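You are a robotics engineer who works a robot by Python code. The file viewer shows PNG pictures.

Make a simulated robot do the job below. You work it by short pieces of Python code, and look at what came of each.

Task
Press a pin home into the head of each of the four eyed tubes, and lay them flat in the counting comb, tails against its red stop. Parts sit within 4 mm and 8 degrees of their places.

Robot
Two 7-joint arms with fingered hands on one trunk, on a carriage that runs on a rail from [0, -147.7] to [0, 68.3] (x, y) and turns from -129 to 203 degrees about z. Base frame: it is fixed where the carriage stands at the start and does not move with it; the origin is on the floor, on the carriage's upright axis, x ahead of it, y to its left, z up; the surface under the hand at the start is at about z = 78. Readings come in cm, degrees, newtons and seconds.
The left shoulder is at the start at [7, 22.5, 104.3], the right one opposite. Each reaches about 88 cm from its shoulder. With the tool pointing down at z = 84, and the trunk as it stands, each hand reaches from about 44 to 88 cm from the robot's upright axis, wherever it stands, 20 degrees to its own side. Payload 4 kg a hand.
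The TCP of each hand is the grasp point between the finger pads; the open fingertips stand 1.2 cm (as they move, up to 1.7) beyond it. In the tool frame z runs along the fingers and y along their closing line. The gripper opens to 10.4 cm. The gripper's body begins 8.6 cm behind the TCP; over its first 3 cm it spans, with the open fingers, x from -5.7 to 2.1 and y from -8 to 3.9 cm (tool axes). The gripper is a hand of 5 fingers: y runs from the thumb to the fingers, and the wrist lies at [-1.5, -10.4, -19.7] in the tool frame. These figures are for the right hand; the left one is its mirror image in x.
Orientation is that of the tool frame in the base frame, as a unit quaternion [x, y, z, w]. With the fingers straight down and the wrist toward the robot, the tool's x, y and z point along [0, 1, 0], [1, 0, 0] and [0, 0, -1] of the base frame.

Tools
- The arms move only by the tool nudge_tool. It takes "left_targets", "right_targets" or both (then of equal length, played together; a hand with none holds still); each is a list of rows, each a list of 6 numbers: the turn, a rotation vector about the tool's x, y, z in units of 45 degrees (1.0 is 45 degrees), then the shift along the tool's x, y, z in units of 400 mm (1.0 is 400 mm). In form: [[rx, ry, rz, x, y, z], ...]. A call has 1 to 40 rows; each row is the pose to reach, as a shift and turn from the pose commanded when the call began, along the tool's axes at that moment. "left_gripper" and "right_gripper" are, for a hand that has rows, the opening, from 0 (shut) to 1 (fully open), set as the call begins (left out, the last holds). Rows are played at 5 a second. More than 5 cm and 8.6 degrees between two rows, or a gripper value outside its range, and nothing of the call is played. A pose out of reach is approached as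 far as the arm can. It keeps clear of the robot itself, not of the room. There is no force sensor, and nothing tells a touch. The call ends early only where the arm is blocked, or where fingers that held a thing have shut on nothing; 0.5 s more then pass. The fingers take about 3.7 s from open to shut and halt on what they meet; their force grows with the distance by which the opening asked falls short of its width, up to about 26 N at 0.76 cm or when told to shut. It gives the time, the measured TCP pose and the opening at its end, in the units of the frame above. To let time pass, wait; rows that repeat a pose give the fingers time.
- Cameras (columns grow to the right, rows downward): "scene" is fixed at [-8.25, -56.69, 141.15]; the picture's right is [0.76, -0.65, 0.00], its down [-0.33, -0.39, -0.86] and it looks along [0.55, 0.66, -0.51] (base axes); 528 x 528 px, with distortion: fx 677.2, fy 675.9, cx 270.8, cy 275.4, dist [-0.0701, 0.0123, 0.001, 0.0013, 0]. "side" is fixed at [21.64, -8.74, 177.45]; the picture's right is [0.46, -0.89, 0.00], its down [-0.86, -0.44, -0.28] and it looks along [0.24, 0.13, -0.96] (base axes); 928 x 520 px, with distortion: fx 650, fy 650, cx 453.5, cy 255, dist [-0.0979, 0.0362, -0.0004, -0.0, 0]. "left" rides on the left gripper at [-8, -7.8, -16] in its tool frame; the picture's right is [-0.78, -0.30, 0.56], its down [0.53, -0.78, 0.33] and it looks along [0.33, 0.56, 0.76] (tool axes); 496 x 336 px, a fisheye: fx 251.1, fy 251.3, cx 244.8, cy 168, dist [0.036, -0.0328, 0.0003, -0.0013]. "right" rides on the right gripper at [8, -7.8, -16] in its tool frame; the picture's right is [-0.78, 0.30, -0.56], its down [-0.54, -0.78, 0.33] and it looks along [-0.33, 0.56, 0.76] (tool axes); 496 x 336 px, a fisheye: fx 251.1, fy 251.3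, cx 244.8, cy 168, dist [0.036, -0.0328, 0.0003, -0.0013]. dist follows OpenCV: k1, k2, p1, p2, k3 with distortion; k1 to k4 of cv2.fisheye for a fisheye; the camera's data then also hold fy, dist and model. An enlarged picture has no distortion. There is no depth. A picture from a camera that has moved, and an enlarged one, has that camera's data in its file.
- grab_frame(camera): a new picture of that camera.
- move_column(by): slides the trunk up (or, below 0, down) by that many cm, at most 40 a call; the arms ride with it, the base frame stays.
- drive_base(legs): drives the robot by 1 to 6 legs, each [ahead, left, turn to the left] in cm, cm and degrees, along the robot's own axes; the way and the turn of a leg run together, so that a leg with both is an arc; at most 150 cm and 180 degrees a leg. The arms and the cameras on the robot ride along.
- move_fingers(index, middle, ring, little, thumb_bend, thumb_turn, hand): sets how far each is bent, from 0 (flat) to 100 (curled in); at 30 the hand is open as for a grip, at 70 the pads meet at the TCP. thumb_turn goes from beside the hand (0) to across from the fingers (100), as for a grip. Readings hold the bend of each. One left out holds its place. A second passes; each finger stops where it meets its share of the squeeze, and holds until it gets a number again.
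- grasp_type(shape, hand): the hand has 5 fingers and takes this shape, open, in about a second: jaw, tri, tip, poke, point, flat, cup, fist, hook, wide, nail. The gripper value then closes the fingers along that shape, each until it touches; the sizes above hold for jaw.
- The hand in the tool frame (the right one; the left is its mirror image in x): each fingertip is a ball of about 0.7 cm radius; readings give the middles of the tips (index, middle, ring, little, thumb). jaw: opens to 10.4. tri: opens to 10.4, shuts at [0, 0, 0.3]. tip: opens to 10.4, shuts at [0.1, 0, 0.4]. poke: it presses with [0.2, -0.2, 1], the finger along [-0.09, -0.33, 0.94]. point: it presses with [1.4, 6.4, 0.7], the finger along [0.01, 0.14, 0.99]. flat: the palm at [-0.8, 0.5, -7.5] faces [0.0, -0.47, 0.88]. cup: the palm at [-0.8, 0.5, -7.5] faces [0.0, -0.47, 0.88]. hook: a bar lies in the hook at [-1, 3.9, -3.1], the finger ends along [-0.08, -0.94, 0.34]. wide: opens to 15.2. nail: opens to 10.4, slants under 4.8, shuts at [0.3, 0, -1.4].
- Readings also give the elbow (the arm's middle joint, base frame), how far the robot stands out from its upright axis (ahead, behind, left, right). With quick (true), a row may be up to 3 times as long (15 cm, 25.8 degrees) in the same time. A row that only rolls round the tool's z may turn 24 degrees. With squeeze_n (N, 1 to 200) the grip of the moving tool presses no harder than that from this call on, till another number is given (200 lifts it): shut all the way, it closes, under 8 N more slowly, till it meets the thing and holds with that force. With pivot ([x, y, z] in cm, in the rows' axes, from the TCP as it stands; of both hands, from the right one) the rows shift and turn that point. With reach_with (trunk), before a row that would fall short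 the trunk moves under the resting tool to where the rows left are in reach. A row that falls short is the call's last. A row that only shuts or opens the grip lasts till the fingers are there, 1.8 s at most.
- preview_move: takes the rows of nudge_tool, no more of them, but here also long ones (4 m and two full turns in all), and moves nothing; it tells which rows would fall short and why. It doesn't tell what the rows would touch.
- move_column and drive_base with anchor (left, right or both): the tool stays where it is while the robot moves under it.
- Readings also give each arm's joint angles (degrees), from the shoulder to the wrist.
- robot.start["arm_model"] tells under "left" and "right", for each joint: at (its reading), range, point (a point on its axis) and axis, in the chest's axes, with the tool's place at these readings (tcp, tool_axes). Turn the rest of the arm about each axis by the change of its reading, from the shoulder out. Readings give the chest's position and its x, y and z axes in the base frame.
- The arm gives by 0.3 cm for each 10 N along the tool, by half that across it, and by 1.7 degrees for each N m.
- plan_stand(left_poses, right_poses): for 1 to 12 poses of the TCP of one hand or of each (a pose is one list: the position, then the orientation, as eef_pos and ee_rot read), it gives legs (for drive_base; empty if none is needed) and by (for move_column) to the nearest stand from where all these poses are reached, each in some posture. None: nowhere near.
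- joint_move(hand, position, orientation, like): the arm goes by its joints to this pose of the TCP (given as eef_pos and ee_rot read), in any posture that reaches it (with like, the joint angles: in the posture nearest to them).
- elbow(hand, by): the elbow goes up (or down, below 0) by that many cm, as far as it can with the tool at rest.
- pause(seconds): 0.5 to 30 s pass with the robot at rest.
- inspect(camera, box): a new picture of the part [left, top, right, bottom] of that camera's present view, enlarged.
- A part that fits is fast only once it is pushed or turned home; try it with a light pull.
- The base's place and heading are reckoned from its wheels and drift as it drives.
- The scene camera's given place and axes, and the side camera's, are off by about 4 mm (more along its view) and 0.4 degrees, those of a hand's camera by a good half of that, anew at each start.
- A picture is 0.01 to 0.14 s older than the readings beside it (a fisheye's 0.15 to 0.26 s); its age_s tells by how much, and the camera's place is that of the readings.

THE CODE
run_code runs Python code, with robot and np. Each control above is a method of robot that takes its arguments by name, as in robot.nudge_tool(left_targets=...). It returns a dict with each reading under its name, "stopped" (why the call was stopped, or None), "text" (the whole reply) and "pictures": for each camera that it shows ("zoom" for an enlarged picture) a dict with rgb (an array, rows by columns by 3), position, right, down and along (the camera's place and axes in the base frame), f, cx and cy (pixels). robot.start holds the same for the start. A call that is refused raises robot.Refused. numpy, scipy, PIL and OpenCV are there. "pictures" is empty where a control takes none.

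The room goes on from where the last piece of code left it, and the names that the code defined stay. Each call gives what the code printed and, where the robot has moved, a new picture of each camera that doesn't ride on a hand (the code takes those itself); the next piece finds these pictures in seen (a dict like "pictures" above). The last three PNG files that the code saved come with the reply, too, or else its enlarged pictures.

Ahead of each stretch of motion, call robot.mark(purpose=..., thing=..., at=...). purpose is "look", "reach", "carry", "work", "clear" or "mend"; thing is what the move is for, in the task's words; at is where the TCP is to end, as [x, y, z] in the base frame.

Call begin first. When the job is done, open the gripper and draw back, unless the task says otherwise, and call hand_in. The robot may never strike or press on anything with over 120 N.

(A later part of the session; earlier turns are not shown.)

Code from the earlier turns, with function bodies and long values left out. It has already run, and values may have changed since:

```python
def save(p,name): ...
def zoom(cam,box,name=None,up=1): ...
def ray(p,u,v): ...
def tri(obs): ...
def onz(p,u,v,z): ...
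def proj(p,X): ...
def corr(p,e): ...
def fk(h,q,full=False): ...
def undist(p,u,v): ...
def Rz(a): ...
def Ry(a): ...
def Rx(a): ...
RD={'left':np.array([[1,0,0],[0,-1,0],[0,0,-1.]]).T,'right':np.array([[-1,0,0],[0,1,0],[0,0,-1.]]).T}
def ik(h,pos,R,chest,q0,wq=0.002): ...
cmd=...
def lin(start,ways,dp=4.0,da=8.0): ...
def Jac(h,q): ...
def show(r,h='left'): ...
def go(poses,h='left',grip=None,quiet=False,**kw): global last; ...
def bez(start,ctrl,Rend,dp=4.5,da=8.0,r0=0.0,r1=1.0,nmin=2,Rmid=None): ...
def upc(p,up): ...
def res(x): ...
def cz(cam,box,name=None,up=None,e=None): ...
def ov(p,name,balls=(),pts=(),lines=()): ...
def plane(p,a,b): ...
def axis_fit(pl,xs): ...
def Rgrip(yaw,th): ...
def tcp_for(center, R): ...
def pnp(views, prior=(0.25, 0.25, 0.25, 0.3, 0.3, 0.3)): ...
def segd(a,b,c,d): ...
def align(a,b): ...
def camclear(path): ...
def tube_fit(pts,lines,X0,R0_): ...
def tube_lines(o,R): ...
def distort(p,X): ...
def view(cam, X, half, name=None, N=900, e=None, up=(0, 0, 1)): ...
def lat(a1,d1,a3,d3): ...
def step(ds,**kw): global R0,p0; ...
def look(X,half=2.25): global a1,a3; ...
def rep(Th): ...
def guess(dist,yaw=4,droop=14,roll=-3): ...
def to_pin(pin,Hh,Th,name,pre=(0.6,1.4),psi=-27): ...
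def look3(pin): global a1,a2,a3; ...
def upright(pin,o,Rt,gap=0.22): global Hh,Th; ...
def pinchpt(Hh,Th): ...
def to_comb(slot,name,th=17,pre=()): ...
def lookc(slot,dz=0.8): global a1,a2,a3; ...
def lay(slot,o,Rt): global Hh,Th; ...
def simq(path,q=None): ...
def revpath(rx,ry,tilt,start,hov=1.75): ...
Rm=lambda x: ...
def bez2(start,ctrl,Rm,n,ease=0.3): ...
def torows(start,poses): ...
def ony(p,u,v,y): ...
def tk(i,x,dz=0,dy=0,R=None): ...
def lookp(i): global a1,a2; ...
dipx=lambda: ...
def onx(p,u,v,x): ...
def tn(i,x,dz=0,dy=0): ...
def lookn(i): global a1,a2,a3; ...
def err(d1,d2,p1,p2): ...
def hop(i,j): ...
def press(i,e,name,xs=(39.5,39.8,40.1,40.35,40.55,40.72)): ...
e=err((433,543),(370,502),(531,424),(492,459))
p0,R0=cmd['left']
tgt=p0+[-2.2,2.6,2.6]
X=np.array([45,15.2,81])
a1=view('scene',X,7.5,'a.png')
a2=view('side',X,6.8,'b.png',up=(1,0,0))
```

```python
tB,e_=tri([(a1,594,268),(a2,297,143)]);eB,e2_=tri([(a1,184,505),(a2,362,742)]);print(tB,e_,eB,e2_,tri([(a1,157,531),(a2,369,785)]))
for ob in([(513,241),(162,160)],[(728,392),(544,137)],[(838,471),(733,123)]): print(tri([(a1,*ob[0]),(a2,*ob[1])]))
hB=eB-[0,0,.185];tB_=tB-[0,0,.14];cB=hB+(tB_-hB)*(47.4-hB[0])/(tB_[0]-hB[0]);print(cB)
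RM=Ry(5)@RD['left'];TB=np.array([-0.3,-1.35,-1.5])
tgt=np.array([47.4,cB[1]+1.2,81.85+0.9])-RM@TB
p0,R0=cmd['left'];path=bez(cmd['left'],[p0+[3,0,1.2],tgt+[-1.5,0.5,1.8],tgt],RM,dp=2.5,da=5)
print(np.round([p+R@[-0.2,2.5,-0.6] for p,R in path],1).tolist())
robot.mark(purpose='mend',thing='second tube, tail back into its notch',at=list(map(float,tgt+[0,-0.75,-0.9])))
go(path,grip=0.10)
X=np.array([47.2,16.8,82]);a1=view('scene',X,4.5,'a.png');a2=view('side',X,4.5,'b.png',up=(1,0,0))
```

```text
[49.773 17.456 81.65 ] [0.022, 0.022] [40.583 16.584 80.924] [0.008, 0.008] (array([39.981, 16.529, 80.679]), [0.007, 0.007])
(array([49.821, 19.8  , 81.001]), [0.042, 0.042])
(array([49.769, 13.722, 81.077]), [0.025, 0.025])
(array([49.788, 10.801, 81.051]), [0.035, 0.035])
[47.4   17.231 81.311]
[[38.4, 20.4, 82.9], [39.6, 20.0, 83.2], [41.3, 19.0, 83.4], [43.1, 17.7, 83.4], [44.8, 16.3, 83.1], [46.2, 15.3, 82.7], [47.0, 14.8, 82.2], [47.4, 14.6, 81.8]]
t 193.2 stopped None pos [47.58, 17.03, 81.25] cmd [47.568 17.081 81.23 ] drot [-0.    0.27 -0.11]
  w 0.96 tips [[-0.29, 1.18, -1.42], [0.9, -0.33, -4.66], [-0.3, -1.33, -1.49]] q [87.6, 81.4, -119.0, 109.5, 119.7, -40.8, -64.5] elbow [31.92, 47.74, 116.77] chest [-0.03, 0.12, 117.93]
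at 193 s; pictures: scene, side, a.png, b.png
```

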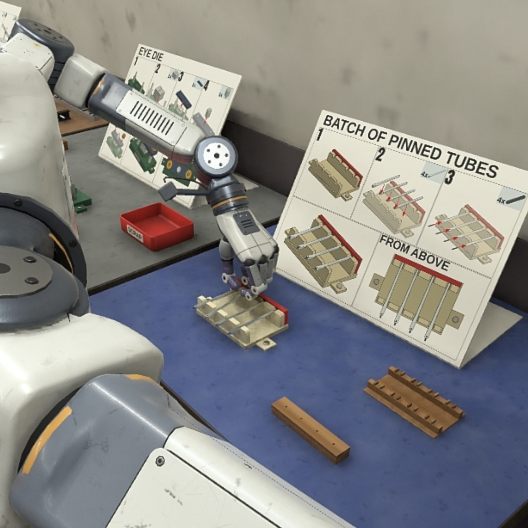

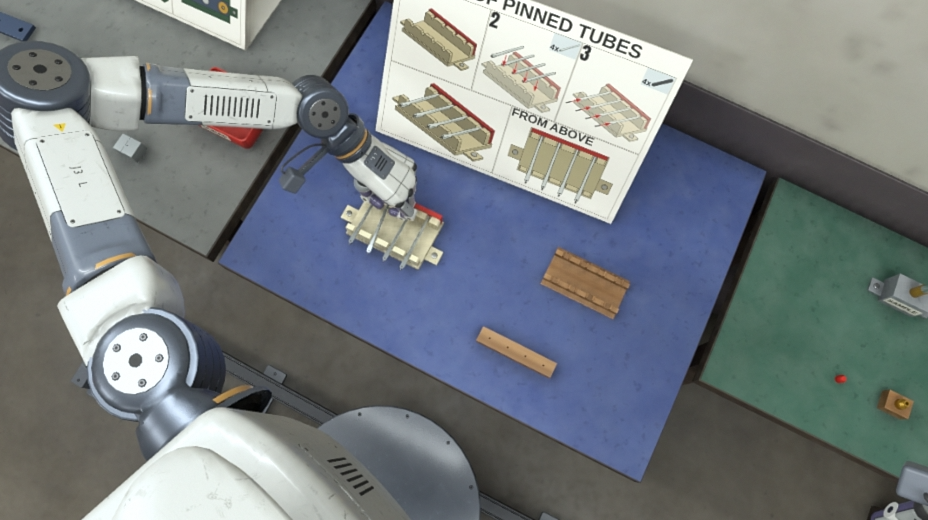

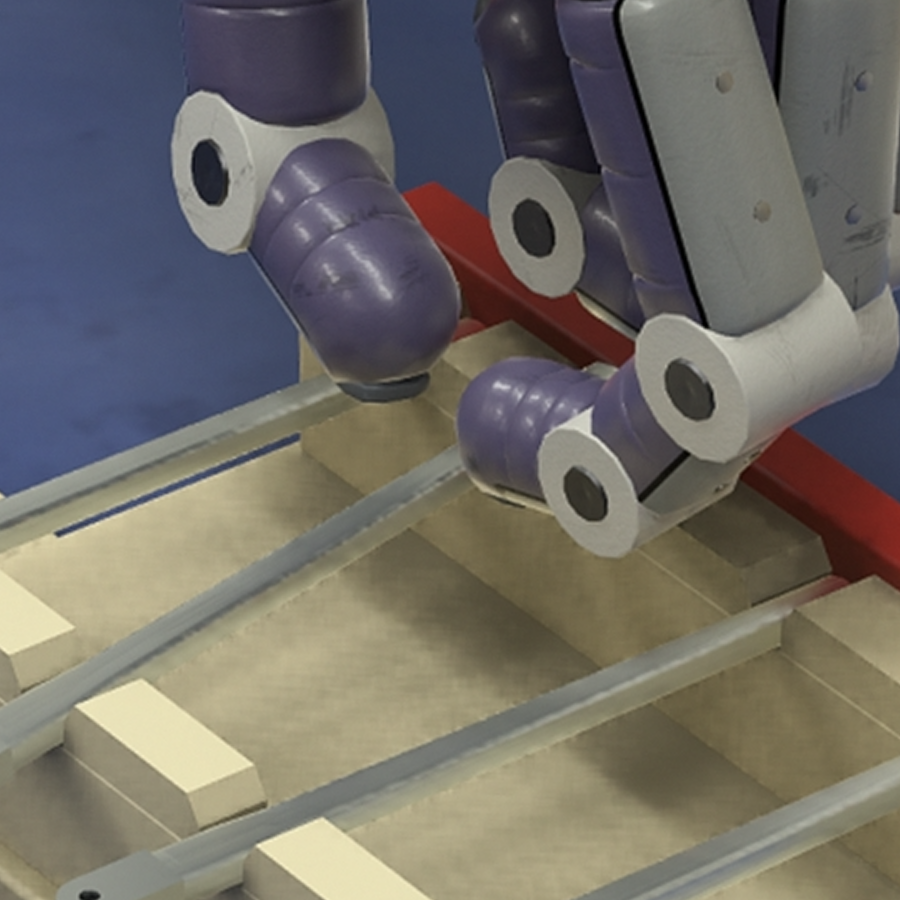

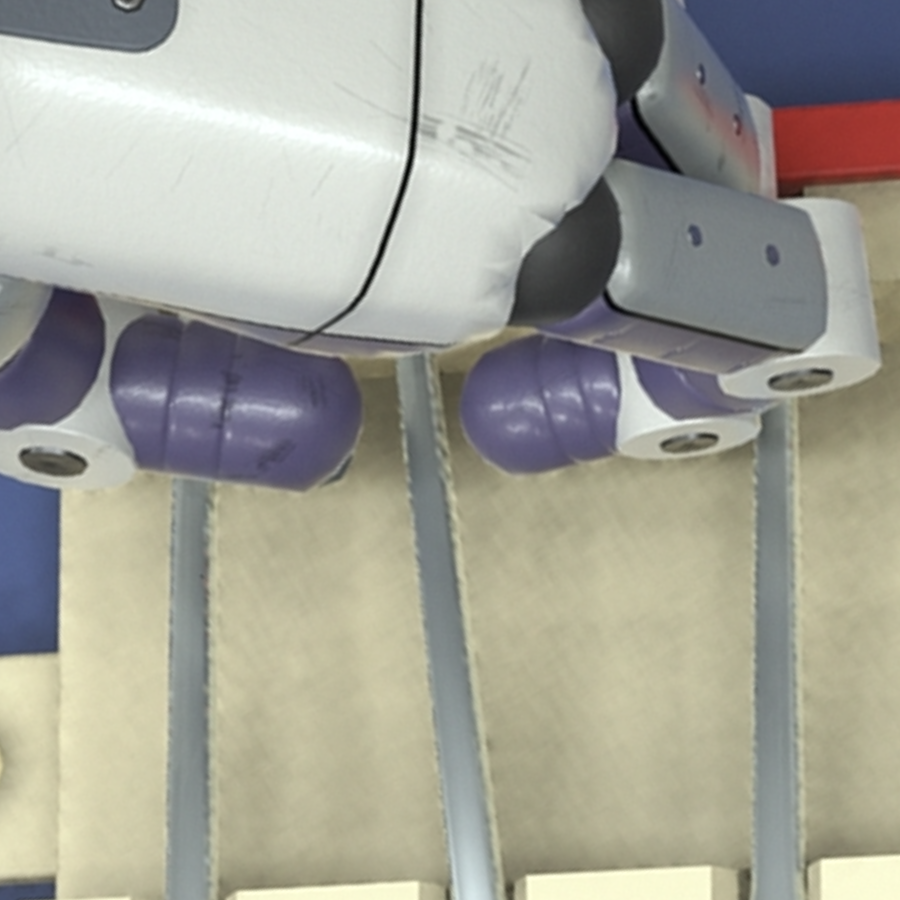

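```python
bt,e1=tri([(a1,380,303),(a2,282,410)]);bi,e2_=tri([(a1,526,426),(a2,530,404)]);print(bt,e1,bi,e2_)
print(tri([(a1,586,492),(a2,690,442)]),tri([(a1,210,172),(a2,53,461)]))
dz=81.82-bt[2];dy=17.62-bt[1];print(dy,dz)
if abs(bt[1]-18.43)<0.2 and abs(dz+0.9)<0.3:
    step([[0,0,dz*0.55],[0,-0.05,dz*0.95],[0,dy*0.4,dz],[0,dy*0.7,dz],[0,dy*0.9,dz],[0,dy,dz]])
    X=np.array([45,15.2,81])
    a1=view('scene',X,7.5,'a.png');a2=view('side',X,6.8,'b.png',up=(1,0,0))
```

```text
[47.476 18.308 82.879] [0.018, 0.018] [47.409 15.797 82.718] [0.017, 0.017]
(array([46.829, 14.085, 83.05 ]), [0.008, 0.008]) (array([46.93 , 20.471, 83.57 ]), [0.01, 0.01])
-0.6879746250903835 -1.059304361698537
t 194.7 stopped None pos [47.54, 16.35, 80.24] cmd [47.568 16.393 80.17 ] drot [-0.    0.27 -0.11]
  w 0.96 tips [[-0.29, 1.18, -1.42], [0.9, -0.33, -4.66], [-0.3, -1.33, -1.49]] q [85.9, 79.6, -119.1, 108.7, 119.9, -38.6, -64.8] elbow [33.0, 47.52, 116.68] chest [-0.05, 0.11, 117.93]
at 195 s; pictures: scene, side, a.png, b.png
```

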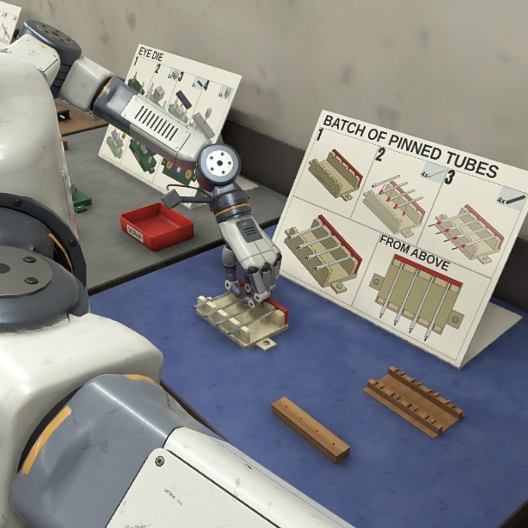

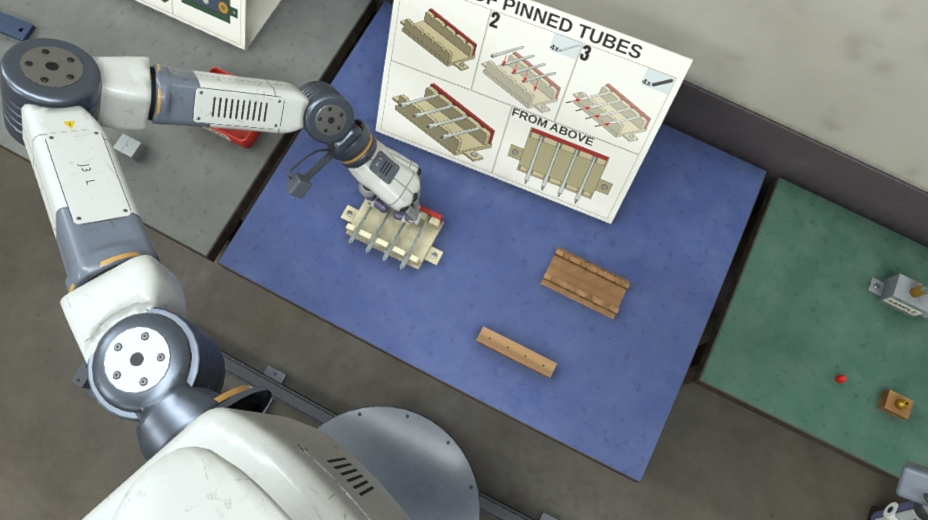

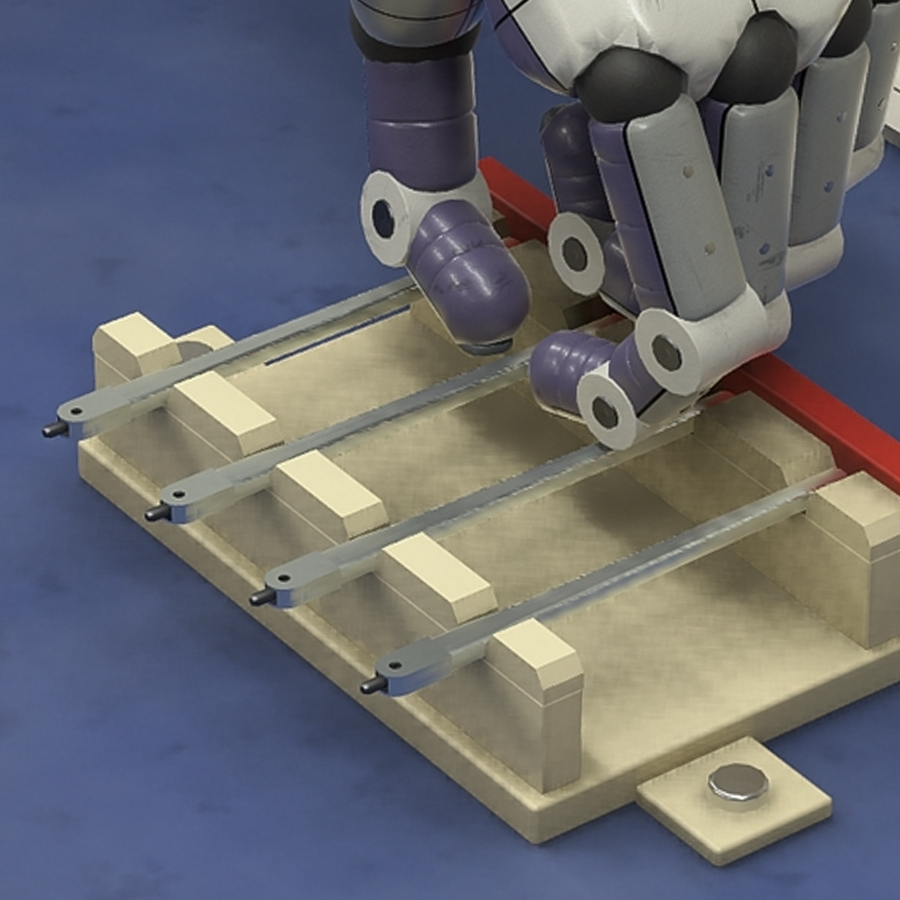

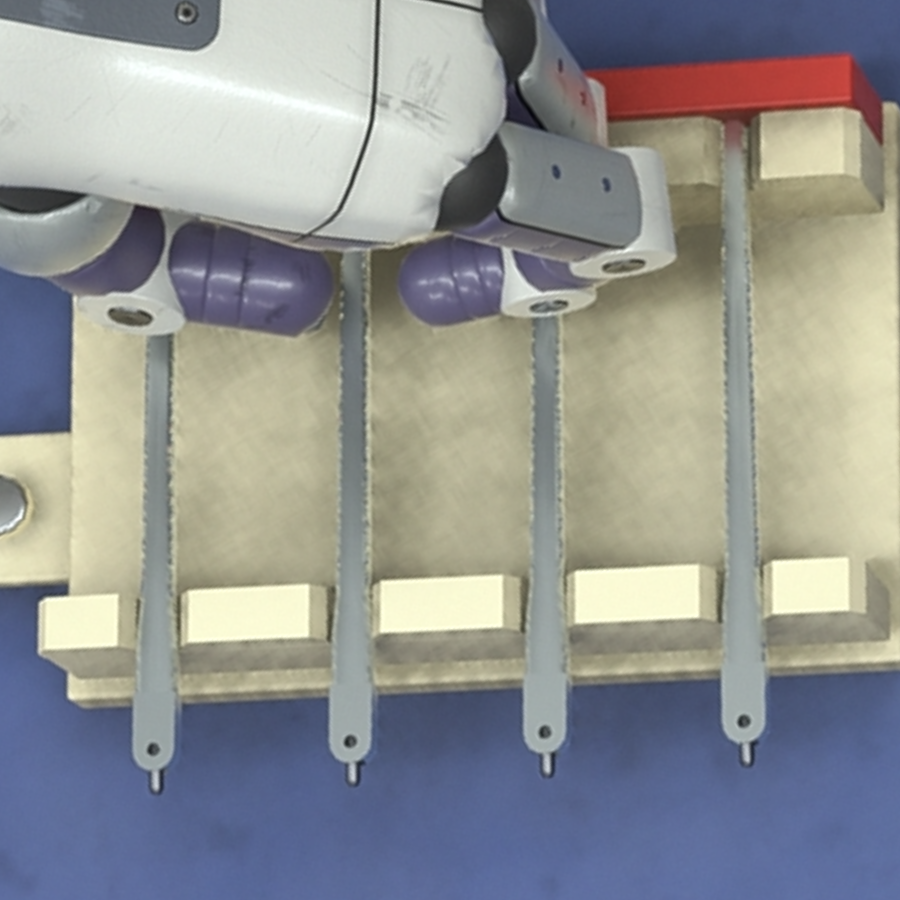

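```python
EY=[tri([(a1,*a),(a2,*b)])[0] for a,b in zip([(77,411),(179,494),(284,578),(395,665)],[(153,749),(350,741),(545,732),(743,721)])];print(EY)
if max(abs(e_[0]-40.59) for e_ in EY)<0.1 and max(abs(e_[2]-81.07) for e_ in EY)<0.06:
    p0,R0=cmd['left'];tgt=np.array([42.5,27,95.]);Re=Rx(-8)@Ry(8)@RD['left']
    st=(p0+[0,0.1,1.0],R0)
    path=[st]+bez(st,[p0+[0,0.3,9],tgt],Re,dp=3.2)
    pv=robot.preview_move(left_targets=torows(cmd['left'],path));print(pv['text'],[(q.round(0),pts[3].round(0),pts[5].round(0)) for q,e,pts in simq(path)][-1])
    if 'every row is in reach' in pv['text']:
        robot.mark(purpose='clear',thing='pinned tubes in the counting comb',at=list(map(float,tgt)))
        go(path,grip=1.0)
        X=np.array([45,15.2,81])
        a1=view('scene',X,7.5,'a.png');a2=view('side',X,6.8,'b.png',up=(1,0,0));a3=view('side',[40.4,15.2,81],5.2,'c.png',up=(1,0,0))
```

```text
[array([40.608, 19.809, 81.051]), array([40.583, 16.732, 81.062]), array([40.58 , 13.728, 81.066]), array([40.609, 10.72 , 81.065])]
every row is in reach
left fingertips at the last pose, as now bent (base frame): [[42.4, 26.0, 96.6], [44.0, 28.0, 99.4], [45.7, 28.5, 99.9], [47.0, 28.6, 100.5], [42.4, 28.5, 96.3]] (array([  98.,  108., -105.,  114.,  130.,  -73.,  -71.]), array([ 17.,  53., 116.]), array([ 47.,  40., 113.]))
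t 197.0 stopped None pos [42.41, 27.03, 95.0] cmd [42.5 27.  95. ] drot [-0.16 -0.17  0.12]
  w 9.9 tips [[0.05, 5.94, 0.22], [0.9, -0.33, -4.66], [0.05, -6.03, 0.24]] q [99.0, 108.2, -106.3, 114.4, 129.5, -73.1, -70.6] elbow [17.46, 52.63, 116.09] chest [-0.07, 0.12, 117.98]
at 197 s; pictures: scene, side, a.png, b.png, c.png
```

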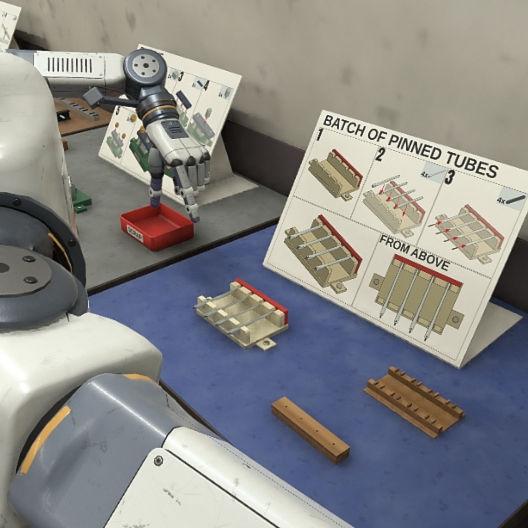

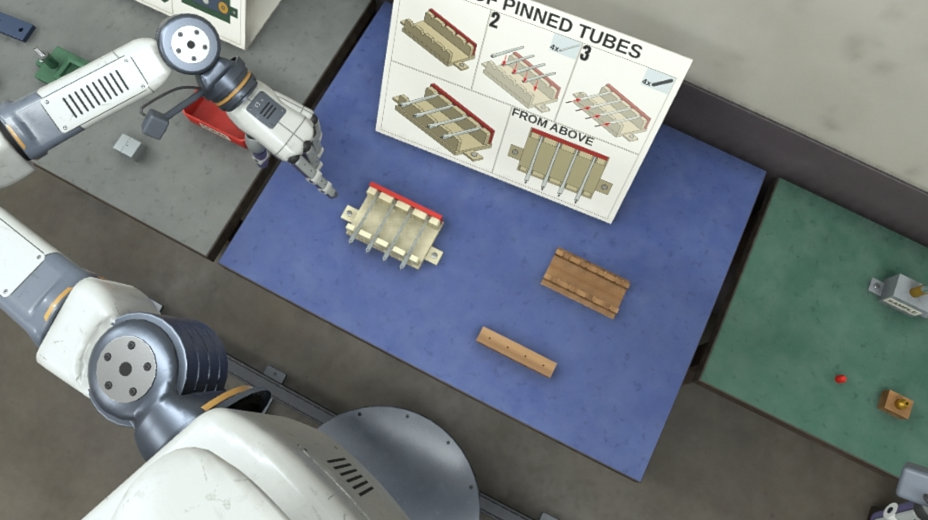

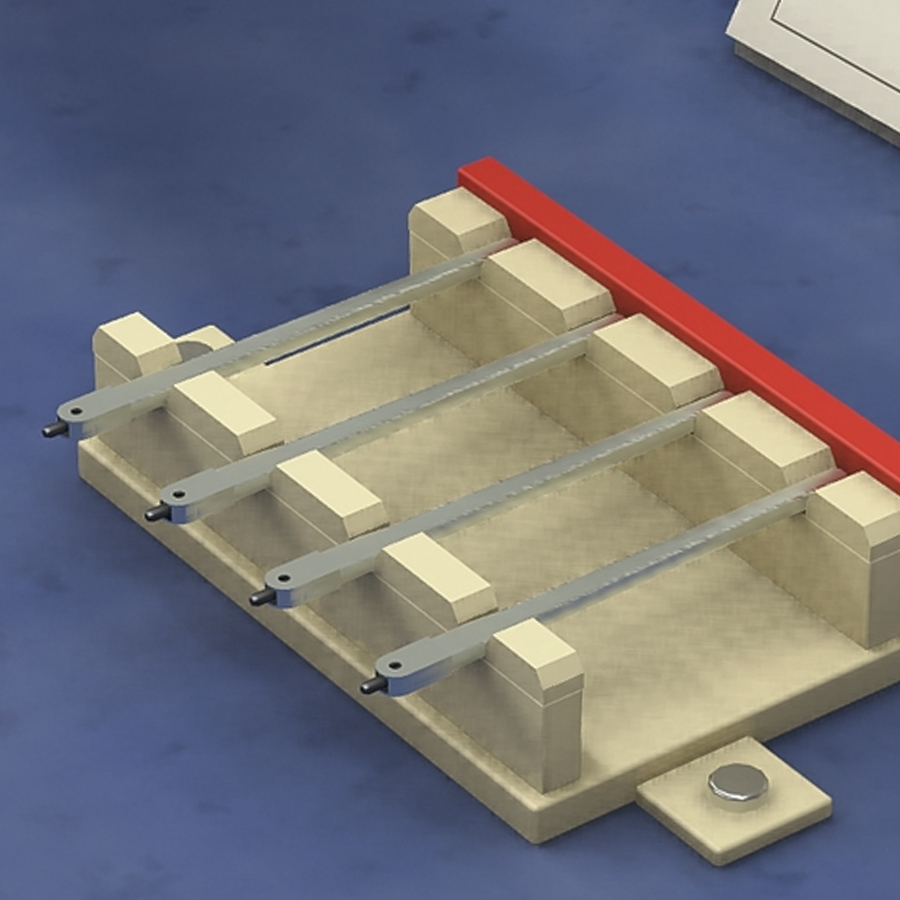

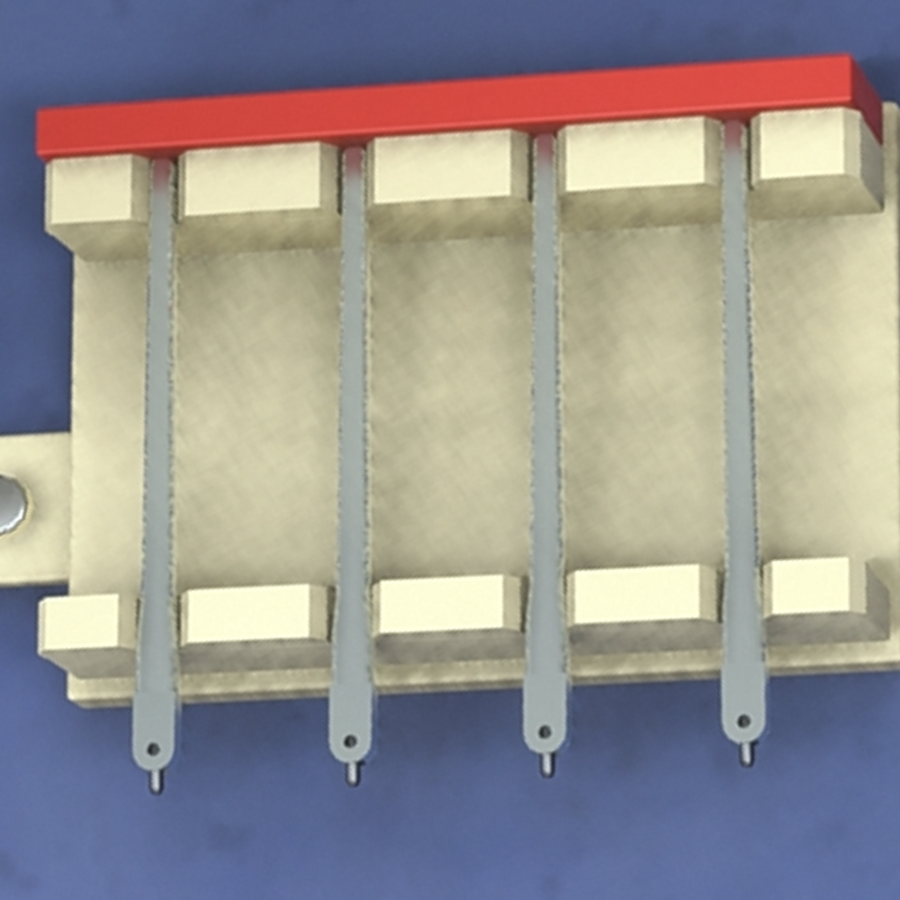

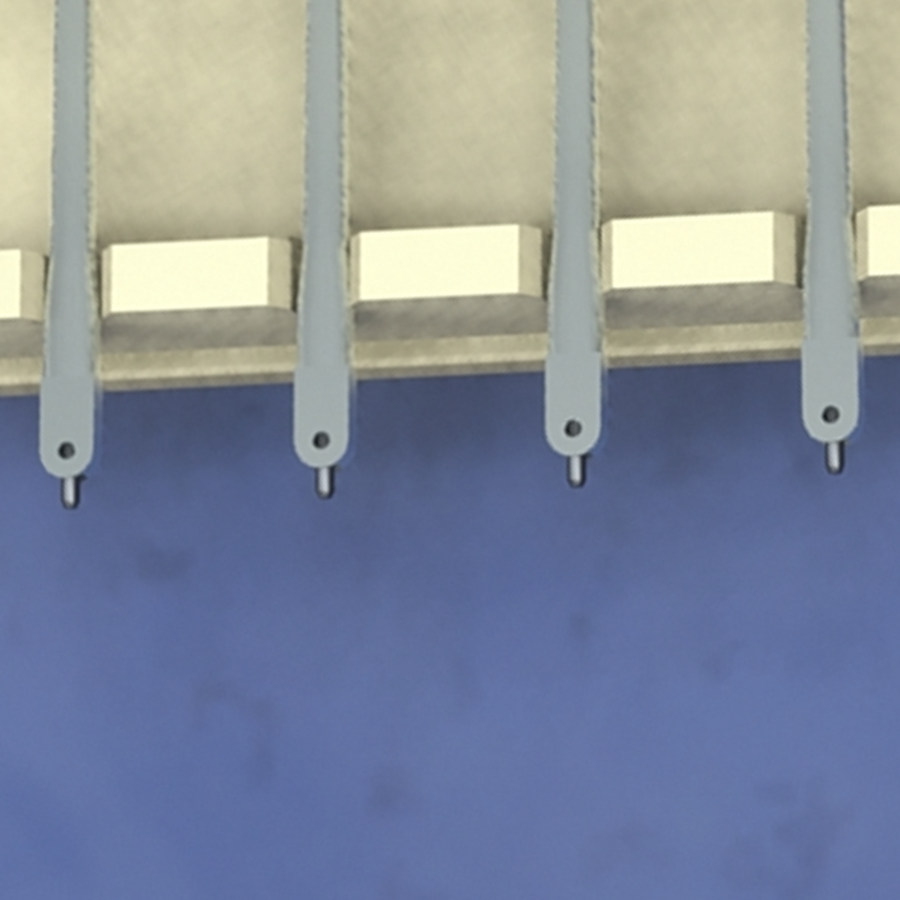

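Request:
hand_in()

```text
Handed in.
```

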